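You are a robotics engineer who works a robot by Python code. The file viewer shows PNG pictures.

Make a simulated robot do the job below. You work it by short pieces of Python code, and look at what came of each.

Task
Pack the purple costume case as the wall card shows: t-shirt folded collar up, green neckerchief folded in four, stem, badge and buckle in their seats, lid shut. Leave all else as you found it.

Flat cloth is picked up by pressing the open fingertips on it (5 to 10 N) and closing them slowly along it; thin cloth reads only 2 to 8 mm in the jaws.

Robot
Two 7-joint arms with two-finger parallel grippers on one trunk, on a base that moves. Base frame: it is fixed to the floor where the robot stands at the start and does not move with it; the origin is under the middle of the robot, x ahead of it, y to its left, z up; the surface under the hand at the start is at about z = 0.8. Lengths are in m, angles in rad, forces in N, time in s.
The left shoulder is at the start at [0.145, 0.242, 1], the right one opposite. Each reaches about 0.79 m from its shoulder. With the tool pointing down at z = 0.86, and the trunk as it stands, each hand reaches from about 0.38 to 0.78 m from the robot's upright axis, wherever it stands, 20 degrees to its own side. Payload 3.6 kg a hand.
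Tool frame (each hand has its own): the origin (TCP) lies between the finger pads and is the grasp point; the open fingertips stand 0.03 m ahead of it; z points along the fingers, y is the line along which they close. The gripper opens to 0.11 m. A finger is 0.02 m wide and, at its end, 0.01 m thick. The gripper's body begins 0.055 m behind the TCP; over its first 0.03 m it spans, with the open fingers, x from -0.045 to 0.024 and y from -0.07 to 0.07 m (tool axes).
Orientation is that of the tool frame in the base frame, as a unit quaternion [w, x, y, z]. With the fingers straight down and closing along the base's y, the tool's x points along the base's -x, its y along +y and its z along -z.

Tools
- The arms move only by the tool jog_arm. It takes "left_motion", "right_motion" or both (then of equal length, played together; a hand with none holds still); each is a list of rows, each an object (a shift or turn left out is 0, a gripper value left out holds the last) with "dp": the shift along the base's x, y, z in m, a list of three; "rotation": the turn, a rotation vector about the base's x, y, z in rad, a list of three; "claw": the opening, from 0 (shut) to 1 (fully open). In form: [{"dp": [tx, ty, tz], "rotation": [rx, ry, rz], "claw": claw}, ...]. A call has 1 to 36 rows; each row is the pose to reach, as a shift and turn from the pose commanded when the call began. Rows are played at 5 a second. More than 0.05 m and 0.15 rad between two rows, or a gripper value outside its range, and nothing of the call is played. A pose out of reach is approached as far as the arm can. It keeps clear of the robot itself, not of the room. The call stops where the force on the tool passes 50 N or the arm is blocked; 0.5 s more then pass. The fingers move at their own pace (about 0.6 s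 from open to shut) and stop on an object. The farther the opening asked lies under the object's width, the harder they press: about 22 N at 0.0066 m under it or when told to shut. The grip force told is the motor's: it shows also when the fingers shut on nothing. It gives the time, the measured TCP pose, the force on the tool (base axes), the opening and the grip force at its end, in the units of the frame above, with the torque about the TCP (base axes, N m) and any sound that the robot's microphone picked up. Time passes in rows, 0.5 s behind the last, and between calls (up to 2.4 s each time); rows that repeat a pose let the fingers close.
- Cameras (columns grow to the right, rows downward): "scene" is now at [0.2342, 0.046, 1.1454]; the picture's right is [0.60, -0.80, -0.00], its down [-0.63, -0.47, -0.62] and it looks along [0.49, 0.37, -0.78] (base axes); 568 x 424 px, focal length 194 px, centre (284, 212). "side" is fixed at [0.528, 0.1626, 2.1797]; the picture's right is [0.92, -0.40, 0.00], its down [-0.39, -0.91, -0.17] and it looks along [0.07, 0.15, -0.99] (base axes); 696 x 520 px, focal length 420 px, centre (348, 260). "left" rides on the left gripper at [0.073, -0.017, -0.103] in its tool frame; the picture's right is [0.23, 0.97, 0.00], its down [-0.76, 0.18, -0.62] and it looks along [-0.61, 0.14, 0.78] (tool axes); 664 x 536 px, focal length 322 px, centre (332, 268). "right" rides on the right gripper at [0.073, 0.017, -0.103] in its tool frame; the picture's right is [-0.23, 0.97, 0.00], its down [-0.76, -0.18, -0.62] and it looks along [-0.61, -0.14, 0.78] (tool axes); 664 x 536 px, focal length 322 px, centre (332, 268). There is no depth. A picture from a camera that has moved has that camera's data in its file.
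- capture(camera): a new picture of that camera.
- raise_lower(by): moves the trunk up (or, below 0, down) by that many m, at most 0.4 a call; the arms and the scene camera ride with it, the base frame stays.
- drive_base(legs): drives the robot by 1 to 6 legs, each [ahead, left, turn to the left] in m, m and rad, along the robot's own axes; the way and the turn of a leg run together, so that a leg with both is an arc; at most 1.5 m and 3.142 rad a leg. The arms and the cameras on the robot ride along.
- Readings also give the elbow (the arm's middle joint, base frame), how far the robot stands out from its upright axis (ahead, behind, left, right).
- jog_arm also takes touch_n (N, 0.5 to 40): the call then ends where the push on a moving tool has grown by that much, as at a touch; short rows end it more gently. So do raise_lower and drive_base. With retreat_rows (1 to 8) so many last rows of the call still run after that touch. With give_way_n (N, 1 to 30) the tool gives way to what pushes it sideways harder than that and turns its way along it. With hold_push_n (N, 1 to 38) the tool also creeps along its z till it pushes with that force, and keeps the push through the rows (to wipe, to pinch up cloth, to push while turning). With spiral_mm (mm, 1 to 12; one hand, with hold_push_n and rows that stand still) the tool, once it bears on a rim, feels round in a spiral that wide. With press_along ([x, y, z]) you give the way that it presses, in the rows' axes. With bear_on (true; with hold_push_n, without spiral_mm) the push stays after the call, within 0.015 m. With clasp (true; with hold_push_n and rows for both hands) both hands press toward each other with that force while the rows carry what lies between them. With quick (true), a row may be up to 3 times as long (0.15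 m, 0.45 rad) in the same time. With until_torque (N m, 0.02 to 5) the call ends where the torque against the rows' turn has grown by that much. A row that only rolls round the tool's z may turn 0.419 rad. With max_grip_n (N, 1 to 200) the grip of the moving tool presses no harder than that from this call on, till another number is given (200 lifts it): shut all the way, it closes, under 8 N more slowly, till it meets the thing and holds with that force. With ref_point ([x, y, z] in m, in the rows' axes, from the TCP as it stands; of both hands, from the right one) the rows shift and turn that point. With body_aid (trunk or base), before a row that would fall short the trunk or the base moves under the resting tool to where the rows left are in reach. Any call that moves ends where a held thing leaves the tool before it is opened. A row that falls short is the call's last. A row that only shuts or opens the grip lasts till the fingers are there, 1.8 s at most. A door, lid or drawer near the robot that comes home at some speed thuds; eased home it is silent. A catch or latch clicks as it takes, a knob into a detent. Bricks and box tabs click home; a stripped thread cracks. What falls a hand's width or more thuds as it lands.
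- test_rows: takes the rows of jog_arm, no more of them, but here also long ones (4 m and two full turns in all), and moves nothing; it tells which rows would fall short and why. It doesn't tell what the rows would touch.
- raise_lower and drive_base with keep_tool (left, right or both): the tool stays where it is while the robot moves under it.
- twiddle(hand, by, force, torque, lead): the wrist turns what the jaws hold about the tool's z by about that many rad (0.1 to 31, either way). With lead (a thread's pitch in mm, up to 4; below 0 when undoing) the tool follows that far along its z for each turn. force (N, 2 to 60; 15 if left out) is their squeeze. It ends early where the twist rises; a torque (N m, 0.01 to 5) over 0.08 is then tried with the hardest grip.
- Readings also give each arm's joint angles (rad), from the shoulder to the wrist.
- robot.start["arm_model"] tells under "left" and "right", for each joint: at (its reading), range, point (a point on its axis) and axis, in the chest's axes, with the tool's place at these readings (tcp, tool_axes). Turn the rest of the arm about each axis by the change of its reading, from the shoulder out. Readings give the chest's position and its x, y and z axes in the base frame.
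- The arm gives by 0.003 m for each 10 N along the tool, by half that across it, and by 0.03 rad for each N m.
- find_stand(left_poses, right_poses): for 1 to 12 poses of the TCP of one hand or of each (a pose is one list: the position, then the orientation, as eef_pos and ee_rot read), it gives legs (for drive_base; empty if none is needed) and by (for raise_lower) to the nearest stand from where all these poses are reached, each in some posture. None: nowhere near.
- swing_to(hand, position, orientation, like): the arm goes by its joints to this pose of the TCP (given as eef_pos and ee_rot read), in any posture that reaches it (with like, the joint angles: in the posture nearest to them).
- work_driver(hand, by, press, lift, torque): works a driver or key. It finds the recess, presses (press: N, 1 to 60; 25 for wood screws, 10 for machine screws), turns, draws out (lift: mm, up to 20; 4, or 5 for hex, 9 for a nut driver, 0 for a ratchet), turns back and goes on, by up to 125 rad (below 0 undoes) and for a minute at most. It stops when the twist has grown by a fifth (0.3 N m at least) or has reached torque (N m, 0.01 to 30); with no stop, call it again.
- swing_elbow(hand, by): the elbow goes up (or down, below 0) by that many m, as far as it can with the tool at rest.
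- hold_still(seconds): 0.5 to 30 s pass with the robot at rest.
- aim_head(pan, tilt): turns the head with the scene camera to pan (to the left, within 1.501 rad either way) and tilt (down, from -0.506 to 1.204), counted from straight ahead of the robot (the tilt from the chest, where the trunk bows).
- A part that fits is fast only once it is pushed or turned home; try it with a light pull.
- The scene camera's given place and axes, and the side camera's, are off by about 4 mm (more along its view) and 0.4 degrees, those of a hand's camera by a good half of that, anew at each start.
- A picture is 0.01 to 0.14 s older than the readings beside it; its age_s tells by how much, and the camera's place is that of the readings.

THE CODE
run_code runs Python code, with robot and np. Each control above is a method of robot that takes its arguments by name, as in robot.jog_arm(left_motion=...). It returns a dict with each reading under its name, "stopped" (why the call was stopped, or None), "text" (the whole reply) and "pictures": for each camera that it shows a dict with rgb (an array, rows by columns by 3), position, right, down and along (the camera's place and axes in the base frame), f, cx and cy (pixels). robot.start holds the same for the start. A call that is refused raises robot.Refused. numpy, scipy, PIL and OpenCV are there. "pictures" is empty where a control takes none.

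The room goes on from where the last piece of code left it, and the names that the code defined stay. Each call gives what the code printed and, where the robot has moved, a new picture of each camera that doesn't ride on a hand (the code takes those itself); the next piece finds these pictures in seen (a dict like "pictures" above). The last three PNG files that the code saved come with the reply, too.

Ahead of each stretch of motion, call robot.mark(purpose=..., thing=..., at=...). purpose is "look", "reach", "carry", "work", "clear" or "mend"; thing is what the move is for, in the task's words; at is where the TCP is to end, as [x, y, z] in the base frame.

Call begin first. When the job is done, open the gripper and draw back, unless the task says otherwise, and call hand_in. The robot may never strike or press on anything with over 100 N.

Request:
begin()

```text
The code runs in /workdir/runs/start0.
time: 0.0
left_eef_pos: [0.3867, 0.4144, 0.9286]
left_ee_rot: [-0.003, 0.003, 1.0, -0.001]
left_contact_force: [0.0, 0.0, 0.0]
left_torque: [0.0, 0.0, 0.0]
left_gripper_width: 0.11
left_grasp_force: 0.0
left_joint angles: [0.716, 2.121, -0.246, 2.218, 2.587, -1.669, 0.93]
left_elbow: [0.1171, 0.5111, 1.1569]
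right_eef_pos: [0.5912, -0.359, 0.9854]
right_ee_rot: [-0.001, 0.004, 1.0, -0.002]
right_contact_force: [0.0, 0.0, 0.0]
right_torque: [0.0, 0.0, 0.0]
right_gripper_width: 0.11
right_grasp_force: 0.1
right_joint angles: [2.231, 0.915, -1.456, 1.421, -2.454, 2.543, 2.674]
right_elbow: [0.348, -0.4712, 1.0661]
trunk travel left (down, up): [-0.12, 0.643]
robot x, y, heading: [-0.0022, -0.0001, 0.004]
stands out: [0.64, 0.27, 0.59, 0.54]
chest position: [0.127, 0.0001, 1.0069]
chest axes: [[0.9361, 0.0, -0.3518], [0.0, 1.0, 0.0], [0.3518, 0.0, 0.9361]]
head pan, tilt: [0.648, 0.901]
at 0 s; pictures: scene, side
```

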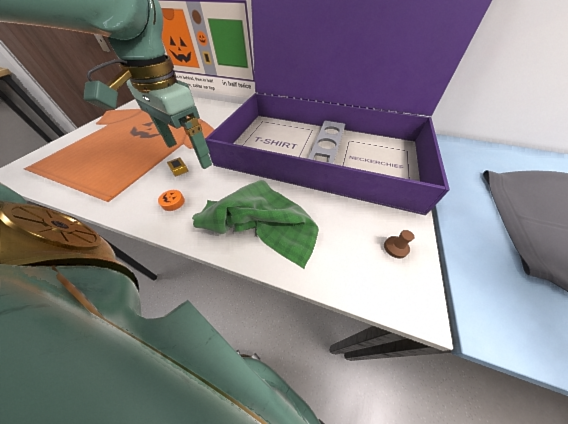

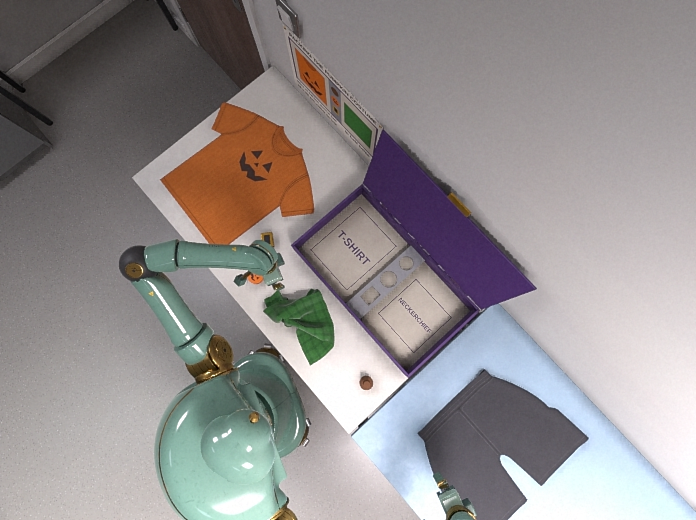

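```python
import numpy as np, cv2, os
from PIL import Image
print(robot.start.keys())
print(robot.start['text'] if 'text' in robot.start else '')
print(robot.start['arm_model'])
P0=robot.start['pictures']
for k,v in P0.items():
    print(k,{a:(b if a!='rgb' else b.shape) for a,b in v.items()})
def save(img,name,scale=1,box=None):
    im=Image.fromarray(np.asarray(img).astype(np.uint8))
    if box: im=im.crop(box)
    im=im.resize((int(im.width*scale),int(im.height*scale)),Image.LANCZOS); im.save(name); return name
save(P0['scene']['rgb'],'scene0.png',2.5)
save(P0['side']['rgb'],'side0.png',3,(120,10,560,450))
print(os.getcwd())
print([m for m in dir(robot) if not m.startswith('_')])
```

```text
dict_keys(['stopped', 'text', 'time', 'left_eef_pos', 'left_ee_rot', 'left_contact_force', 'left_torque', 'left_gripper_width', 'left_grasp_force', 'left_joint angles', 'left_elbow', 'right_eef_pos', 'right_ee_rot', 'right_contact_force', 'right_torque', 'right_gripper_width', 'right_grasp_force', 'right_joint angles', 'right_elbow', 'trunk travel left (down, up)', 'robot x, y, heading', 'stands out', 'chest position', 'chest axes', 'head pan, tilt', 'pictures', 'arm_model'])
time: 0.0
left_eef_pos: [0.3867, 0.4144, 0.9286]
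left_ee_rot: [-0.003, 0.003, 1.0, -0.001]
left_contact_force: [0.0, 0.0, 0.0]
left_torque: [0.0, 0.0, 0.0]
left_gripper_width: 0.11
left_grasp_force: 0.0
left_joint angles: [0.716, 2.121, -0.246, 2.218, 2.587, -1.669, 0.93]
left_elbow: [0.1171, 0.5111, 1.1569]
right_eef_pos: [0.5912, -0.359, 0.9854]
right_ee_rot: [-0.001, 0.004, 1.0, -0.002]
right_contact_force: [0.0, 0.0, 0.0]
right_torque: [0.0, 0.0, 0.0]
right_gripper_width: 0.11
right_grasp_force: 0.1
right_joint angles: [2.231, 0.915, -1.456, 1.421, -2.454, 2.543, 2.674]
right_elbow: [0.348, -0.4712, 1.0661]
trunk travel left (down, up): [-0.12, 0.643]
robot x, y, heading: [-0.0022, -0.0001, 0.004]
stands out: [0.64, 0.27, 0.59, 0.54]
chest position: [0.127, 0.0001, 1.0069]
chest axes: [[0.9361, 0.0, -0.3518], [0.0, 1.0, 0.0], [0.3518, 0.0, 0.9361]]
head pan, tilt: [0.648, 0.901]
{'left': {'at': [0.71576, 2.12127, -0.24644, 2.21779, 2.58588, -1.66801, 0.93044], 'range': [[-1.15192, 2.96706], [-0.40143, 2.56563], [-2.56563, 2.56563], [0.03491, 2.51327], [-2.86234, 2.86234], [-2.86234, 2.86234], [-3.00197, 3.00197]], 'point': [[0.0193, 0.1736, 0.0001], [0.0193, 0.2417, 0.0001], [-0.0129, 0.3214, 0.037], [-0.0626, 0.5113, 0.1372], [0.0276, 0.4954, 0.1682], [0.2037, 0.4148, 0.1966], [0.2229, 0.4146, 0.1451]], 'axis': [[0.0, -1.0, 0.0], [0.7542, 0.0, 0.6567], [0.3435, -0.8522, -0.3946], [0.3587, 0.5073, -0.7835], [-0.8996, 0.4118, -0.1452], [-0.8276, -0.513, 0.2278], [-0.3476, 0.0021, 0.9376]], 'slides': [False, False, False, False, False, False, False], 'tcp': [0.2698, 0.4144, 0.0185], 'tool_axes': [[-0.9376, 0.0048, -0.3476], [0.0052, 1.0, -0.0003], [0.3476, -0.0021, -0.9376]]}, 'right': {'at': [2.23071, 0.91543, -1.45508, 1.4214, -2.45341, 2.54329, 2.67367], 'range': [[-1.15192, 2.96706], [-0.40143, 2.56563], [-2.56563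, 2.56563], [0.03491, 2.51327], [-2.86234, 2.86234], [-2.86234, 2.86234], [-3.00197, 3.00197]], 'point': [[0.0193, -0.1737, 0.0001], [0.0193, -0.2417, 0.0001], [0.0643, -0.3159, 0.0351], [0.1855, -0.4714, 0.1335], [0.2538, -0.4526, 0.1993], [0.3745, -0.3585, 0.3214], [0.3938, -0.3587, 0.2699]], 'axis': [[0.0, -1.0, 0.0], [0.6136, 0.0, -0.7896], [0.4812, -0.7928, 0.3739], [-0.6818, -0.0704, 0.7282], [0.6164, 0.4807, 0.6237], [0.5477, 0.7682, -0.3314], [0.3505, -0.0029, -0.9366]], 'slides': [False, False, False, False, False, False, False], 'tcp': [0.4411, -0.3591, 0.1435], 'tool_axes': [[-0.9365, 0.0081, -0.3505], [0.0086, 1.0, 0.0002], [0.3505, -0.0029, -0.9366]]}}
scene {'position': array([0.2342, 0.046 , 1.1454]), 'right': array([ 6.034e-01, -7.975e-01, -4.000e-04]), 'down': array([-0.6258, -0.4732, -0.6201]), 'along': array([ 0.4943,  0.3744, -0.7845]), 'f': 194.0, 'cx': 284.0, 'cy': 212.0, 'age_s': 0.112, 'rgb': (424, 568, 3)}
right {'position': array([ 0.5184, -0.3407,  1.0883]), 'right': array([ 0.2354,  0.9719, -0.0027]), 'down': array([ 0.7619, -0.1828,  0.6214]), 'along': array([ 0.6034, -0.1484, -0.7835]), 'f': 321.5, 'cx': 332.0, 'cy': 268.0, 'age_s': 0.107, 'rgb': (536, 664, 3)}
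left {'position': array([0.3144, 0.3977, 1.0324]), 'right': array([-2.221e-01,  9.750e-01, -1.000e-04]), 'down': array([0.7663, 0.1747, 0.6183]), 'along': array([ 0.6029,  0.1373, -0.786 ]), 'f': 321.5, 'cx': 332.0, 'cy': 268.0, 'age_s': 0.122, 'rgb': (536, 664, 3)}
side {'position': array([0.528 , 0.1626, 2.1797]), 'right': array([ 0.9177, -0.3973,  0.    ]), 'down': array([-0.3918, -0.905 , -0.1658]), 'along': array([ 0.0659,  0.1522, -0.9862]), 'f': 420.1, 'cx': 348.0, 'cy': 260.0, 'age_s': 0.136, 'rgb': (520, 696, 3)}
/workdir/runs/start0
['Refused', 'start']
at 0 s; pictures: scene0.png, side0.png
```

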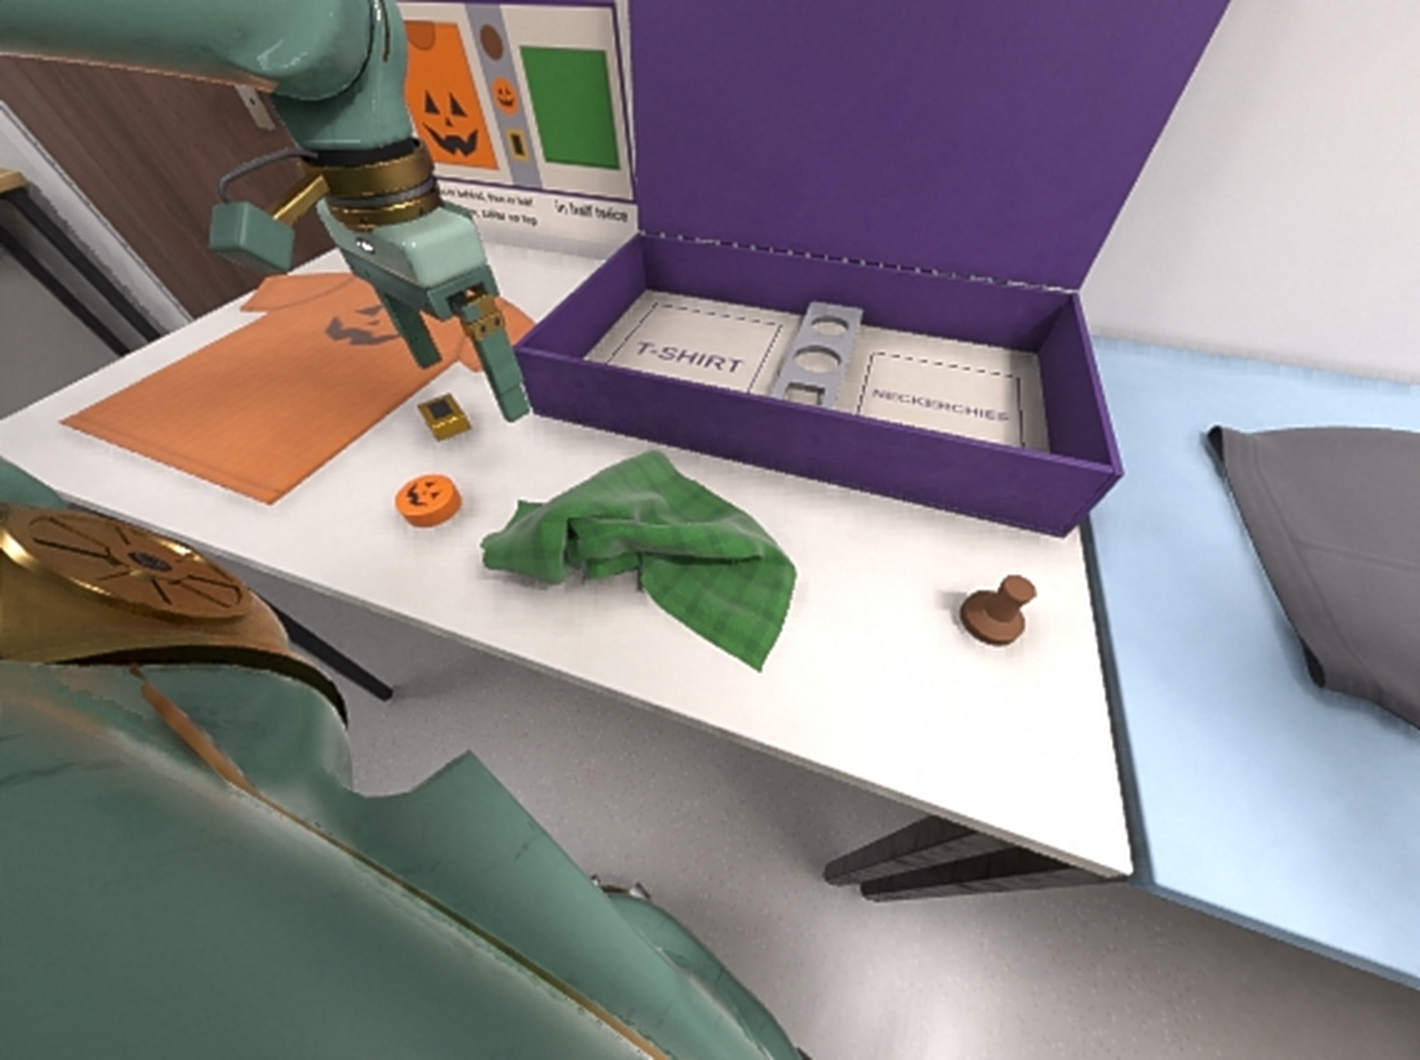

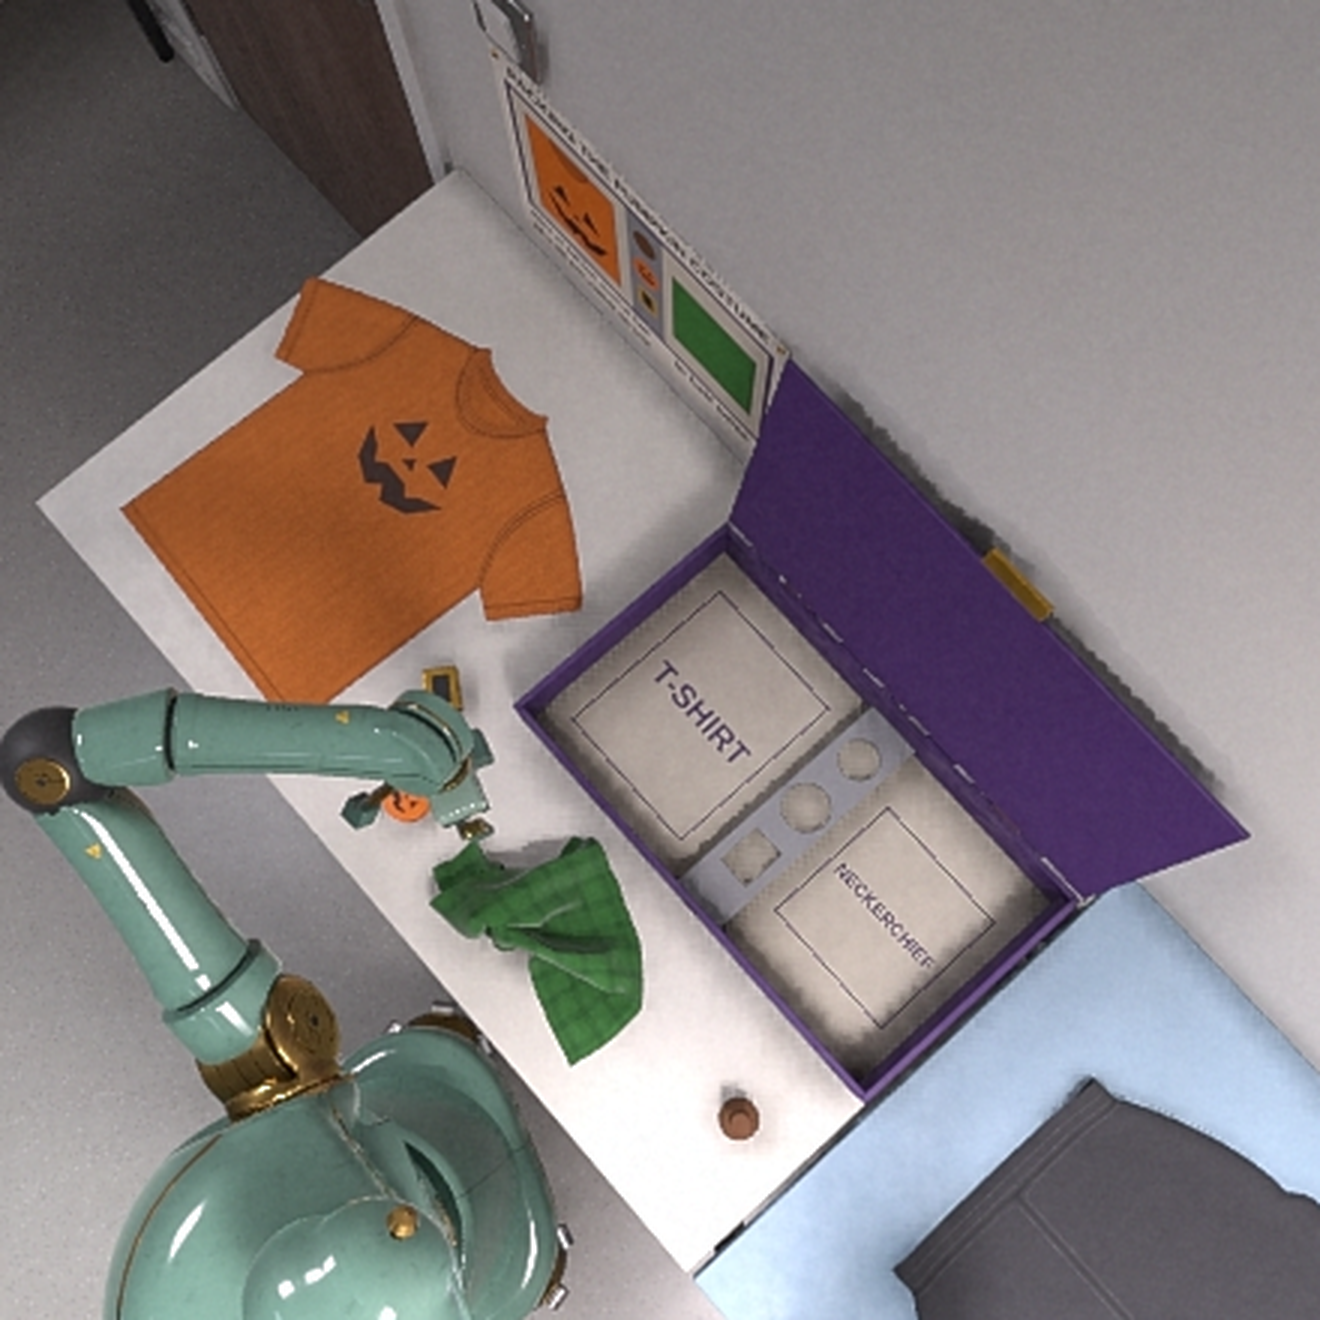

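```python
save(P0['left']['rgb'],'l0.png',2)
save(P0['right']['rgb'],'r0.png',1.5)
def ray(p,u,v):
    d=p['along']+p['right']*(u-p['cx'])/p['f']+p['down']*(v-p['cy'])/p['f']; return d/np.linalg.norm(d)
def onz(p,u,v,z):
    d=ray(p,u,v); t=(z-p['position'][2])/d[2]; return p['position']+t*d
def proj(p,X):
    X=np.asarray(X,float)-p['position']; z=X@p['along']
    return np.stack([p['cx']+p['f']*(X@p['right'])/z,p['cy']+p['f']*(X@p['down'])/z],-1)
def ortho(p,z,x0,x1,y0,y1,res=0.001,grid=0.05):
    xs=np.arange(x1,x0,-res); ys=np.arange(y1,y0,-res)
    X,Y=np.meshgrid(xs,ys,indexing='ij')
    uv=proj(p,np.stack([X,Y,np.full_like(X,z)],-1)).astype(np.float32)
    im=cv2.remap(p['rgb'],uv[...,0],uv[...,1],cv2.INTER_CUBIC)
    if grid:
        for x in np.arange(np.ceil(x0/grid)*grid,x1,grid):
            r=int(round((x1-x)/res)); cv2.line(im,(0,r),(12,r),(255,255,0),1); cv2.putText(im,'%.2f'%x,(14,r+4),0,0.4,(255,0,0),1)
        for y in np.arange(np.ceil(y0/grid)*grid,y1,grid):
            c=int(round((y1-y)/res)); cv2.line(im,(c,0),(c,12),(255,255,0),1); cv2.putText(im,'%.2f'%y,(c-14,24),0,0.35,(255,0,0),1)
    return im
save(ortho(P0['side'],0.8,-0.1,1.2,-0.5,1.2,0.0012,0.1),'o.png')
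```

```text
at 0 s; pictures: l0.png, r0.png, o.png
```

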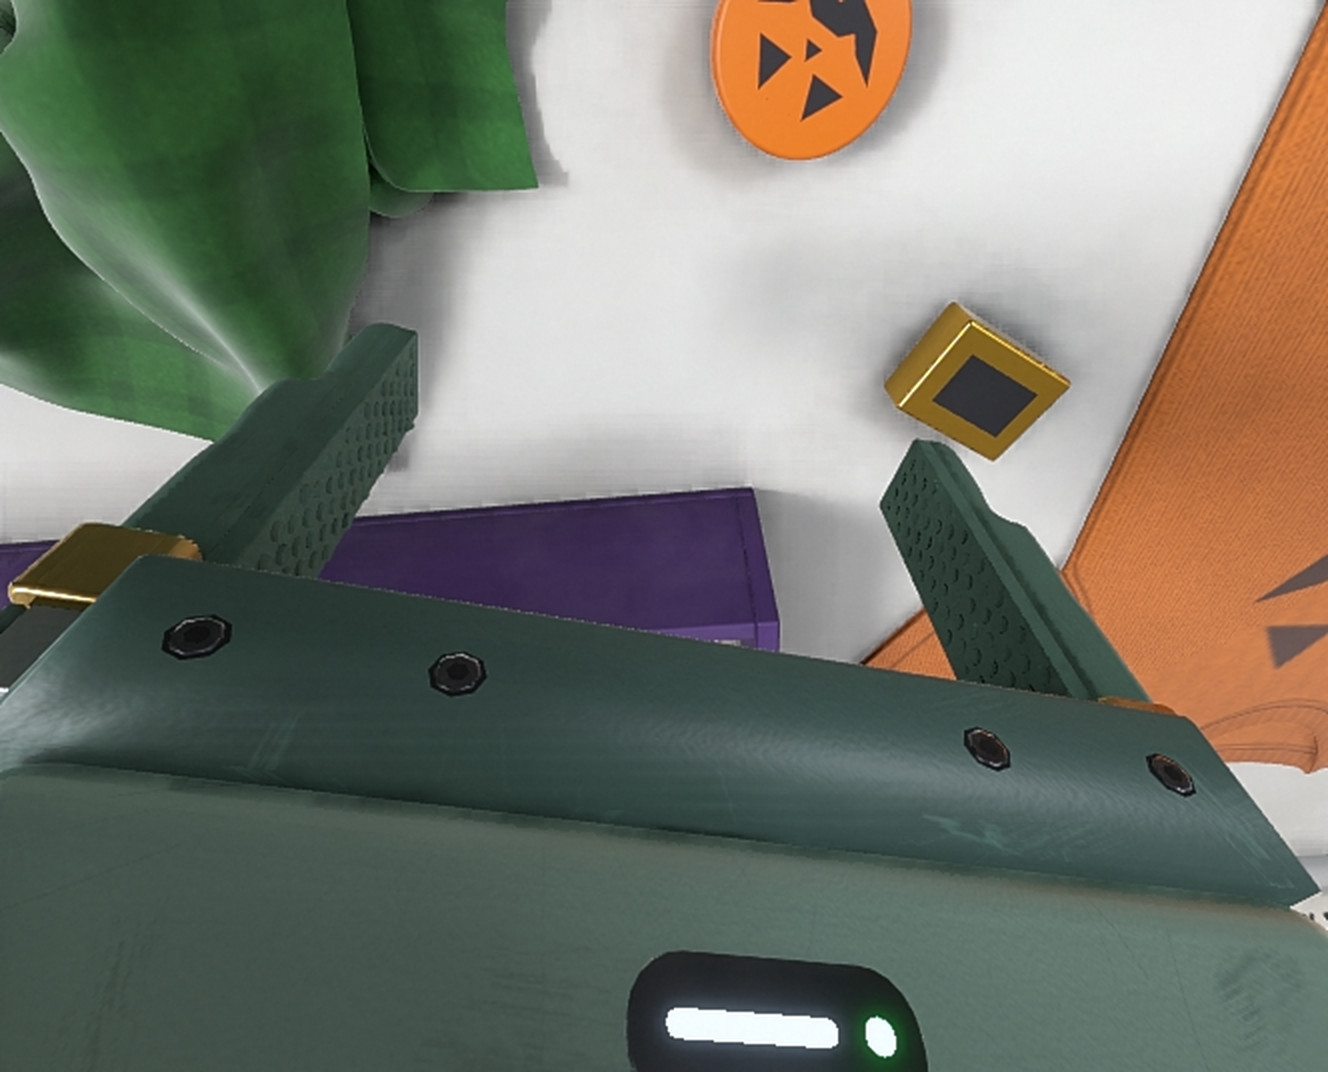

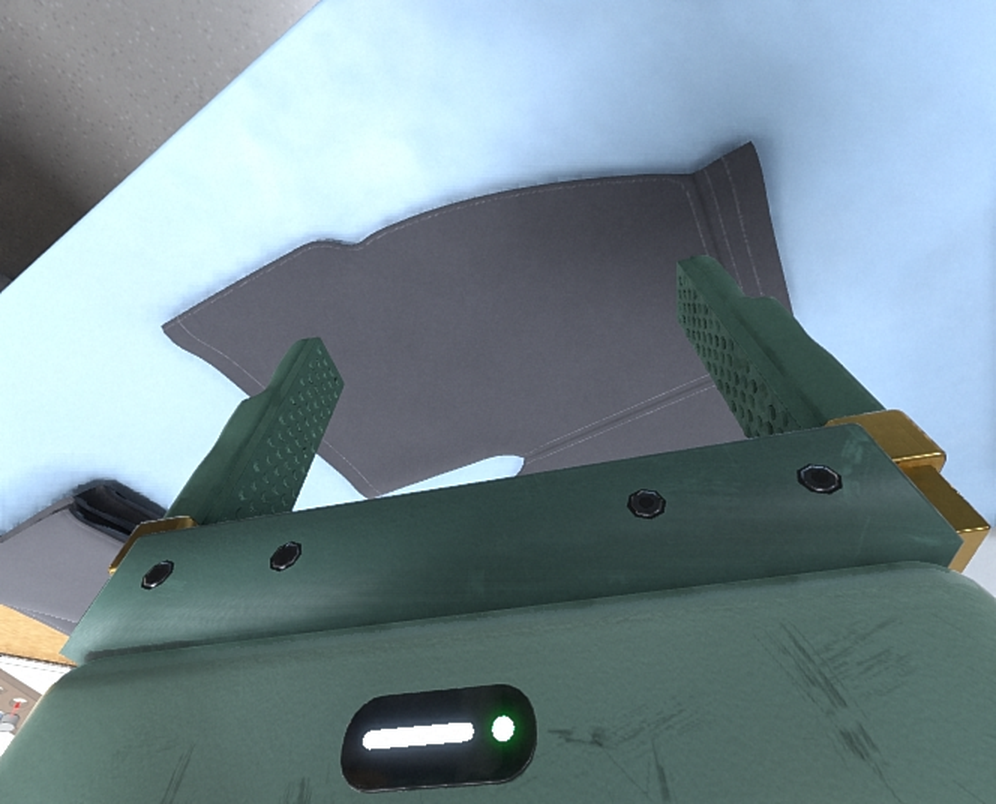

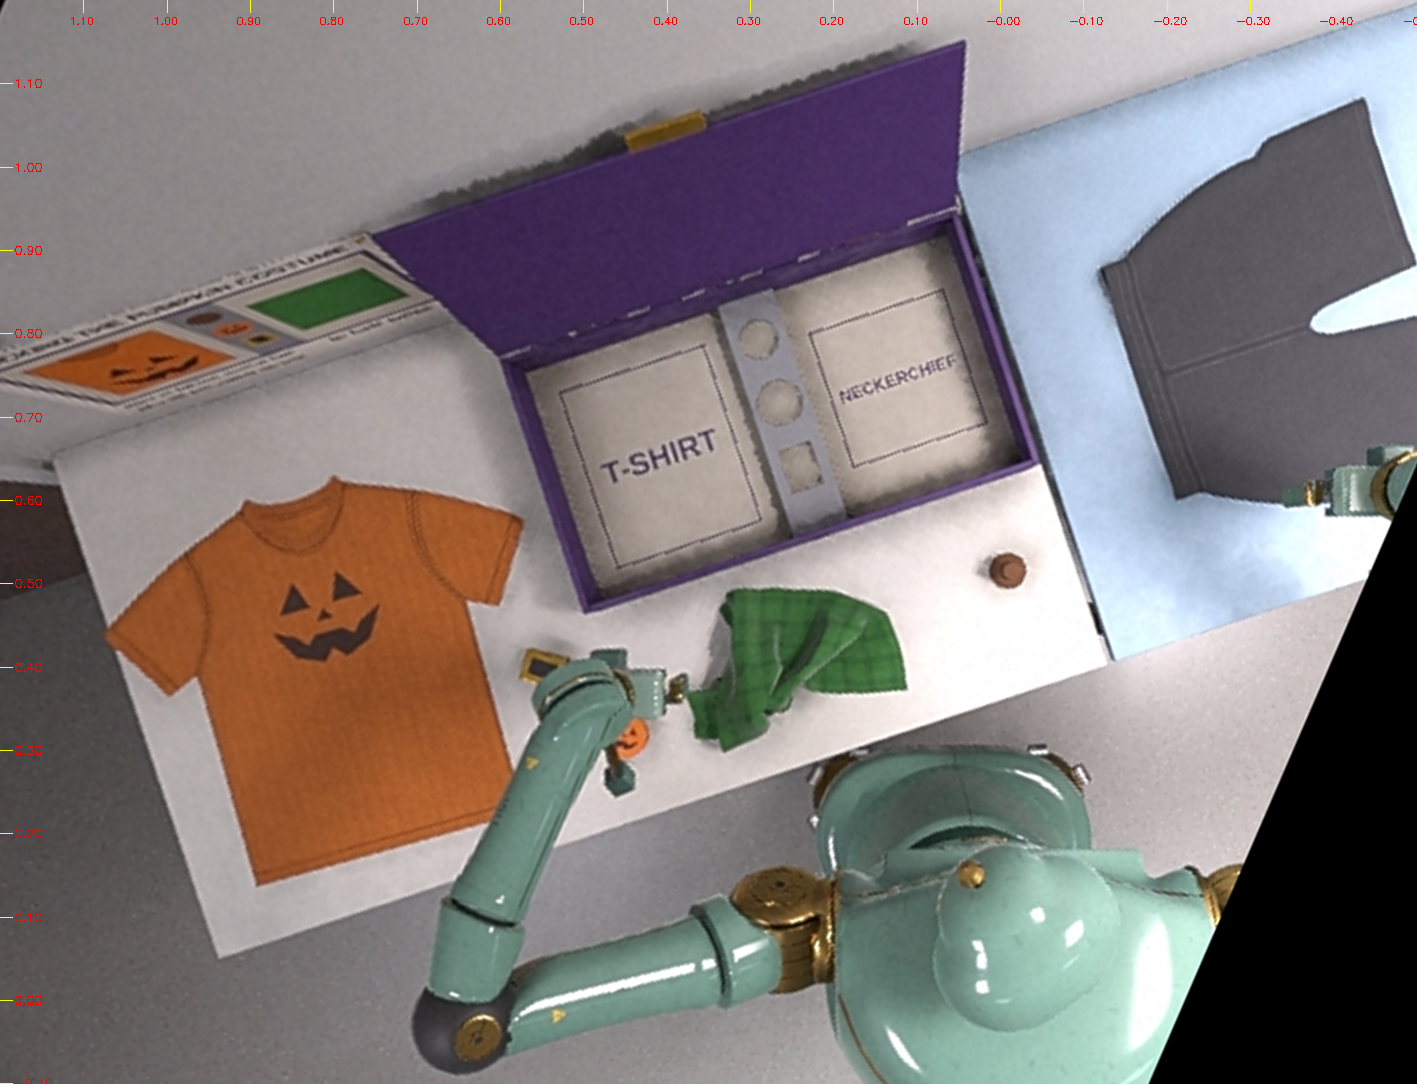

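```python
pS=P0['side']; pC=P0['scene']
def pix2(c,r): return np.array([1.2-r*0.0012,1.2-c*0.0012])
a=pix2(219,957); b=pix2(1107,663); c=pix2(53,457); d=pix2(960,155)
print(a,b,c,d, np.degrees(np.arctan2(b[0]-a[0],a[1]-b[1])), np.degrees(np.arctan2(d[0]-c[0],c[1]-d[1])),np.degrees(np.arctan2(c[1]-a[1],c[0]-a[0])))
TH=np.radians(18.4)
EX=np.array([np.cos(TH),np.sin(TH),0]); EY=np.array([-np.sin(TH),np.cos(TH),0]); EZ=np.array([0,0,1.])
RT=np.stack([EX,EY,EZ],1)
def W(t): return np.asarray(t,float)@RT.T
def T(w): return np.asarray(w,float)@RT
for q in (a,b,c,d): print(T([*q,0.8]))
def plane_img(p,O,U,V,nu,nv):
    uu,vv=np.meshgrid(np.arange(nu),np.arange(nv))
    X=O+uu[...,None]*U+vv[...,None]*V
    uv=proj(p,X).astype(np.float32)
    return cv2.remap(p['rgb'],uv[...,0],uv[...,1],cv2.INTER_CUBIC)
i1=plane_img(pS,W([0.98,0.95,1.25]),-EY*0.0005,-EZ*0.0005,1400,900)
i2=plane_img(pC,W([0.98,0.95,1.25]),-EY*0.0005,-EZ*0.0005,1400,900)
save(i1,'card1.png'); save(i2,'card2.png')
```

```text
[0.0516 0.9372] [ 0.4044 -0.1284] [0.6516 1.1364] [1.014 0.048] 18.318730362609458 18.415995538958008 18.366166407568937
[0.34478828 0.87299911 0.8       ]
[ 0.34319612 -0.24948415  0.8       ]
[0.97699117 0.87262579 0.8       ]
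[ 0.97731143 -0.27452207  0.8       ]
at 0 s; pictures: card1.png, card2.png
```

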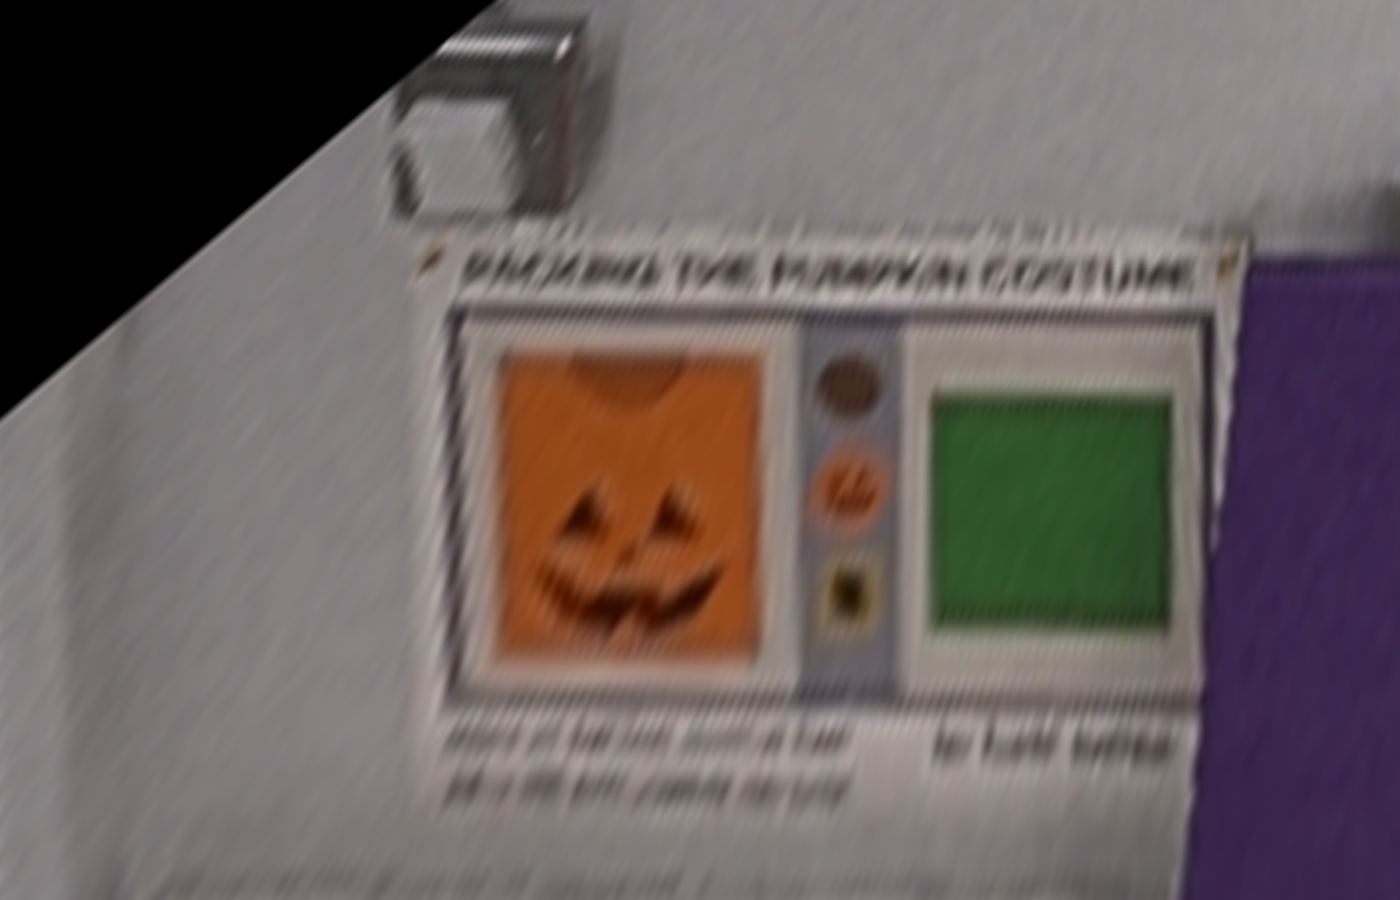

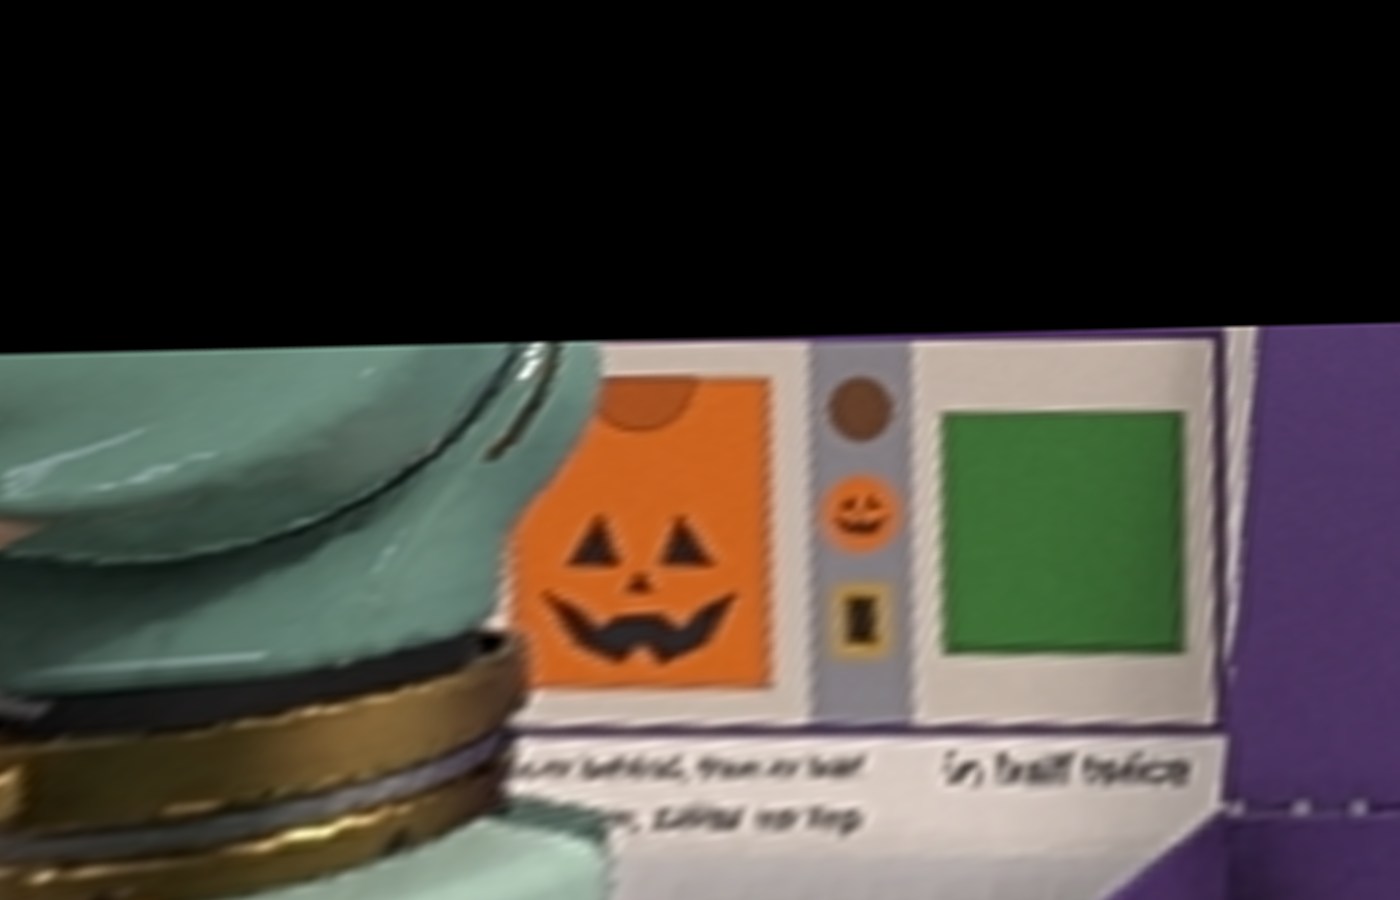

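```python
def orthoT(p,z,x0,x1,y0,y1,res=0.001,grid=0.05,lines=False):
    xs=x1-np.arange(int(round((x1-x0)/res)))*res; ys=y1-np.arange(int(round((y1-y0)/res)))*res
    X,Y=np.meshgrid(xs,ys,indexing='ij')
    Pw=W(np.stack([X,Y,np.full_like(X,z)],-1))
    uv=proj(p,Pw).astype(np.float32)
    uv[((Pw-p['position'])@p['along'])<=0]=-10
    im=cv2.remap(p['rgb'],uv[...,0],uv[...,1],cv2.INTER_CUBIC)
    if grid:
        for x in np.arange(np.ceil(x0/grid)*grid,x1,grid):
            r=int(round((x1-x)/res)); cv2.line(im,(0,r),(12,r),(255,0,0),1); cv2.putText(im,'%.2f'%x,(14,r+4),0,0.4,(255,0,0),1)
            for y in np.arange(np.ceil(y0/grid)*grid,y1,grid):
                c=int(round((y1-y)/res)); cv2.circle(im,(c,r),1,(0,0,255),-1)
        for y in np.arange(np.ceil(y0/grid)*grid,y1,grid):
            c=int(round((y1-y)/res)); cv2.line(im,(c,0),(c,12),(255,0,0),1); cv2.putText(im,'%.2f'%y,(c-14,24),0,0.35,(255,0,0),1)
    return im
save(orthoT(pS,0.8,0.25,1.05,-0.35,0.95,0.001),'o1.png')
save(orthoT(pC,0.8,0.25,1.05,-0.35,0.95,0.001),'o2.png')
```

```text
at 0 s; pictures: o1.png, o2.png
```

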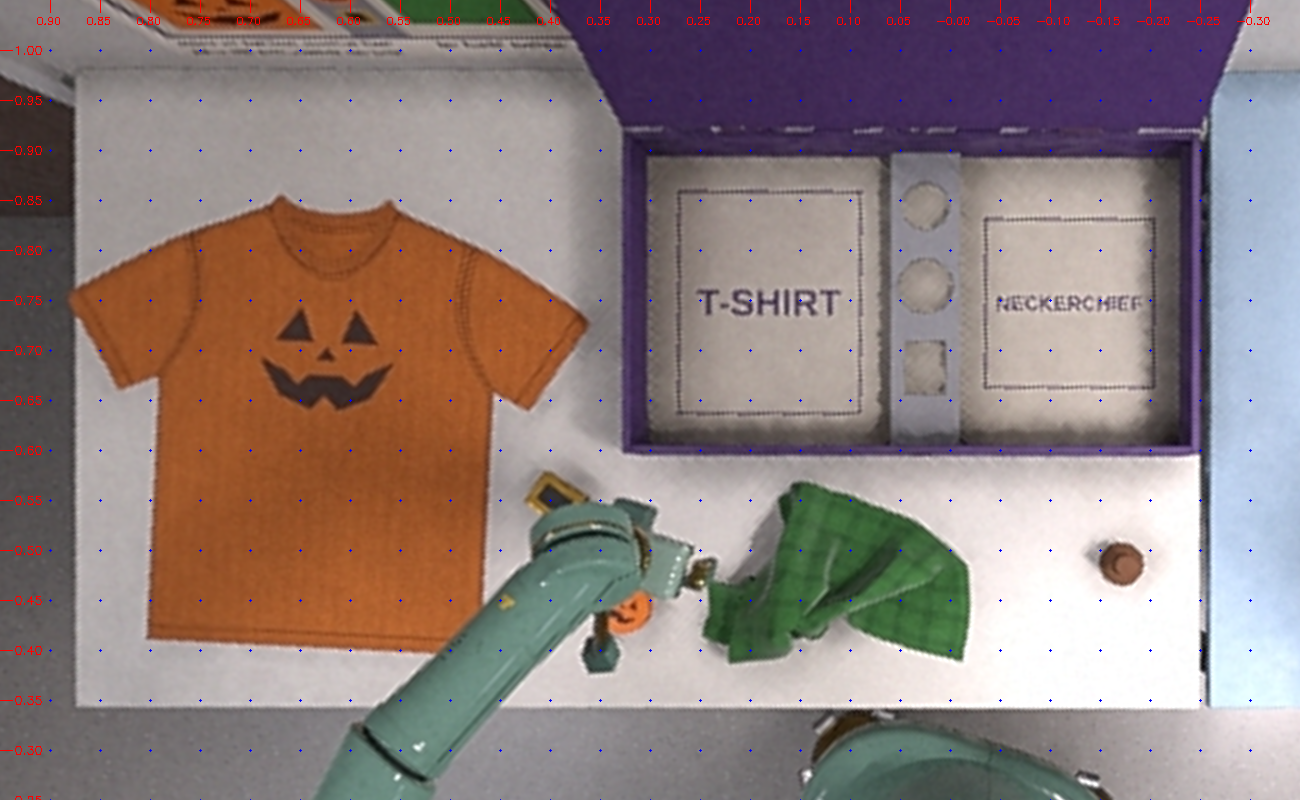

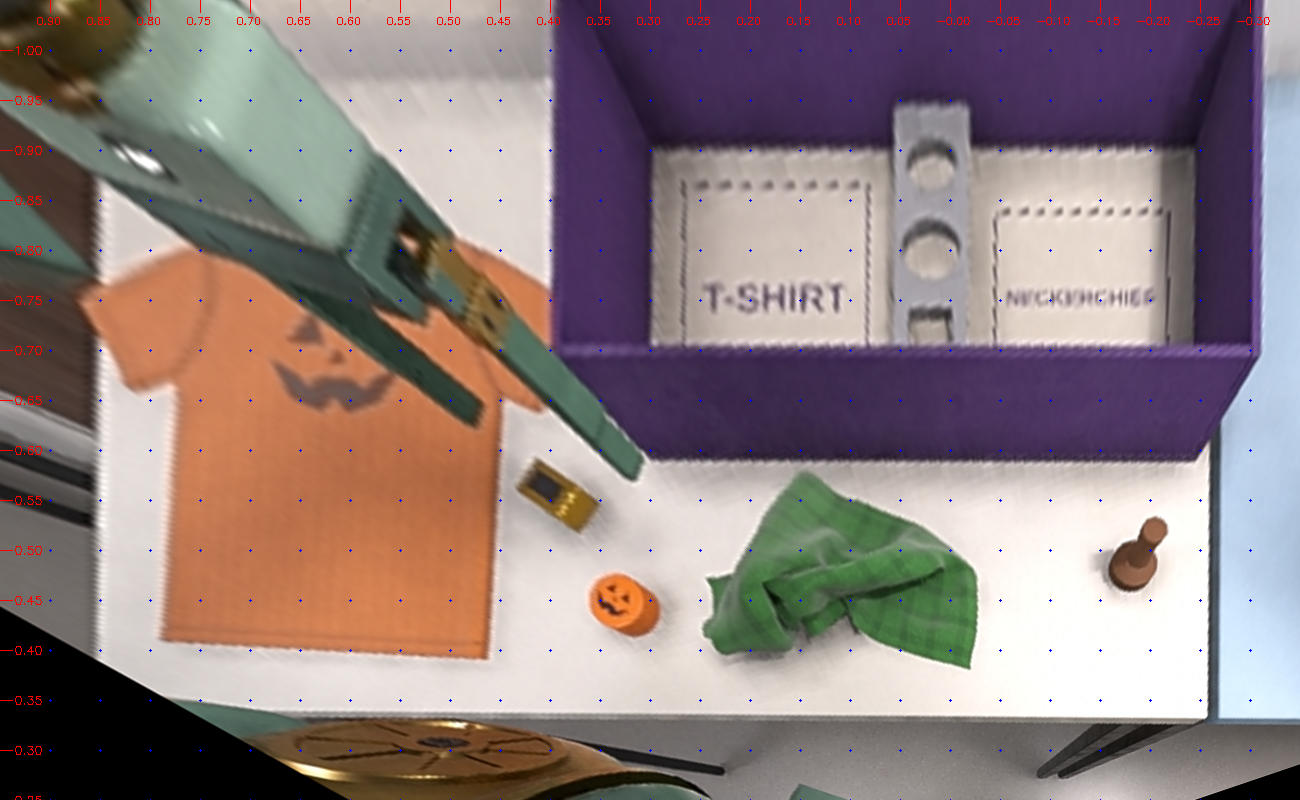

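```python
from scipy.spatial.transform import Rotation as Rot
for uv in [(156,279),(332,349),(346,356)]:
    print('leg foot',T(onz(pC,*uv,0)))
def tri(obs):
    A=np.zeros((3,3));b=np.zeros(3)
    for p,u,v in obs:
        d=ray(p,u,v);M=np.eye(3)-np.outer(d,d);A+=M;b+=M@p['position']
    X=np.linalg.solve(A,b)
    return X,[np.round(proj(p,X)-[u,v],1) for p,u,v in obs]
def sS(x,y): return (pS,120+x/3-0.33,10+y/3-0.33)
def sC(x,y): return (pC,x/2.5-0.3,y/2.5-0.3)
for n,o in {'case FL top':[sS(515,706),sC(514,347)],'case FR top':[sS(864,1102),sC(1123,472)],'case BR top':[sS(1083,903),sC(1080,291)],'case BL top':[sS(728,524),sC(640,233)],
  'table FR':[sS(691,1272),sC(1131,872)],'hem L':[sS(122,510),sC(61,422)],'neck corner':[sS(571,1064),sC(760,670)],'stem top':[sS(740,1122),sC(1018,587)]}.items():
    X,e=tri(o);print(n,np.round(T(X),3),e)
def ortho_world(p,z,x0,x1,y0,y1,res): return ortho(p,z,x0,x1,y0,y1,res,0.1)
save(ortho_world(pS,0.15,-0.5,0.6,-0.6,0.6,0.0015),'base.png')
save(pC['rgb'],'c.png',3,(0,200,480,424))
```

```text
leg foot [0.37311911 0.81562525 0.        ]
leg foot [ 0.36957487 -0.22957155  0.        ]
leg foot [ 0.36381389 -0.29722387  0.        ]
case FL top [0.598 0.305 0.876] [array([0.7, 0.1]), array([-0.9, -0. ])]
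case FR top [ 0.592 -0.239  0.881] [array([0.6, 1.9]), array([-3.4, -1.2])]
case BR top [ 0.895 -0.243  0.883] [array([0.8, 1.4]), array([-1.9, -0.3])]
case BL top [0.901 0.302 0.876] [array([1.1, 0.5]), array([-1.2, -0.1])]
table FR [ 0.34  -0.258  0.79 ] [array([-0.2,  2. ]), array([-3.8, -4.1])]
hem L [0.413 0.803 0.793] [array([ 0.3, -0.1]), array([-0.6,  0.1])]
neck corner [ 0.389 -0.015  0.784] [array([0.9, 0.9]), array([-2.1, -0.5])]
stem top [ 0.485 -0.175  0.846] [array([0.6, 1.9]), array([-3.4, -1.7])]
at 0 s; pictures: base.png, c.png
```

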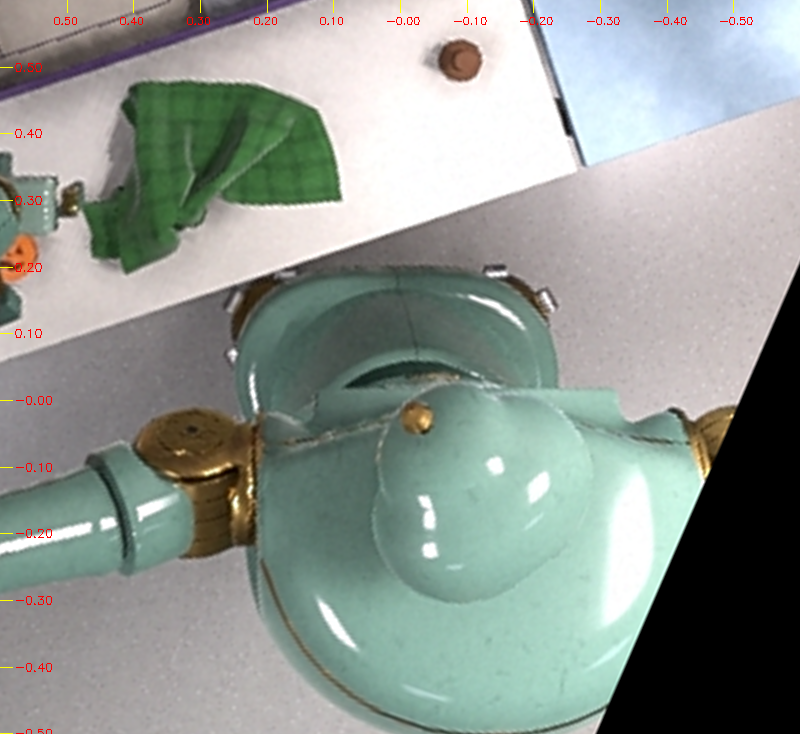

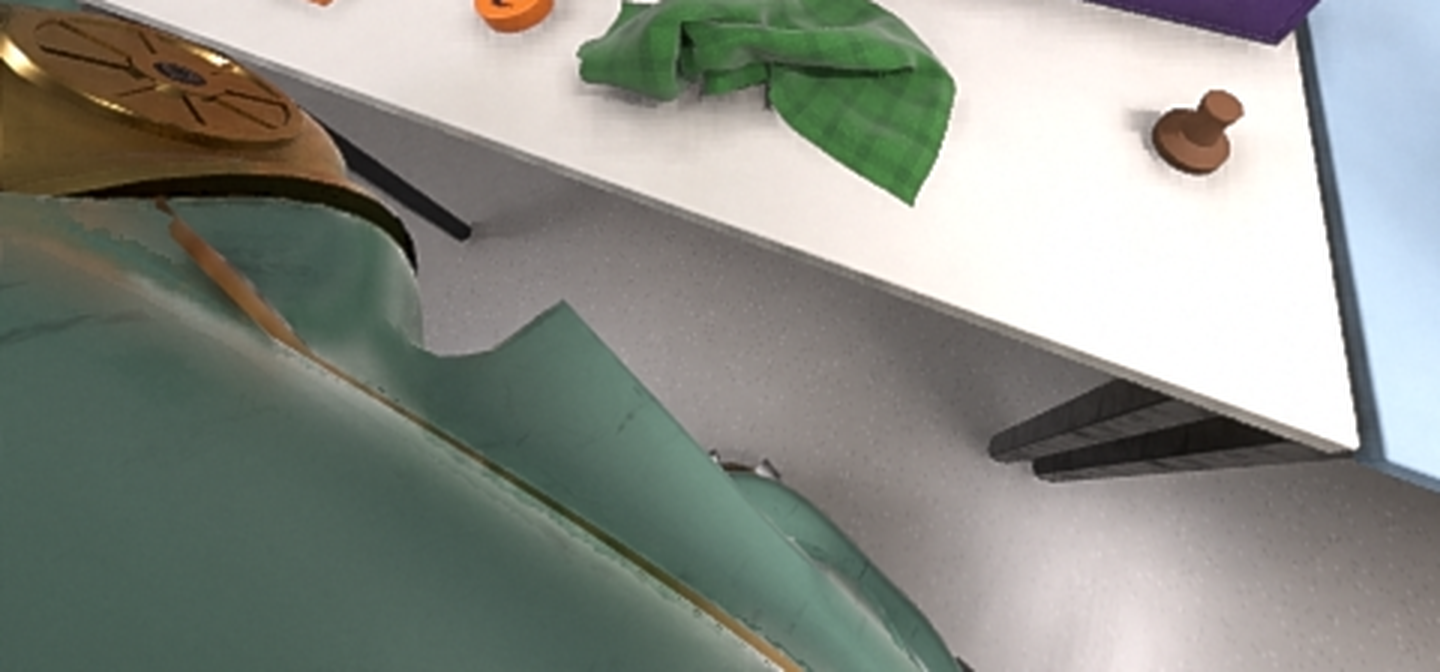

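```python
pL=P0['left']
save(pL['rgb'],'z1.png',5,(480,150,664,420))
save(pC['rgb'],'z2.png',7,(10,90,220,215))
save(pS['rgb'],'z3.png',7,(150,90,330,255))
```

```text
at 0 s; pictures: z1.png, z2.png, z3.png
```

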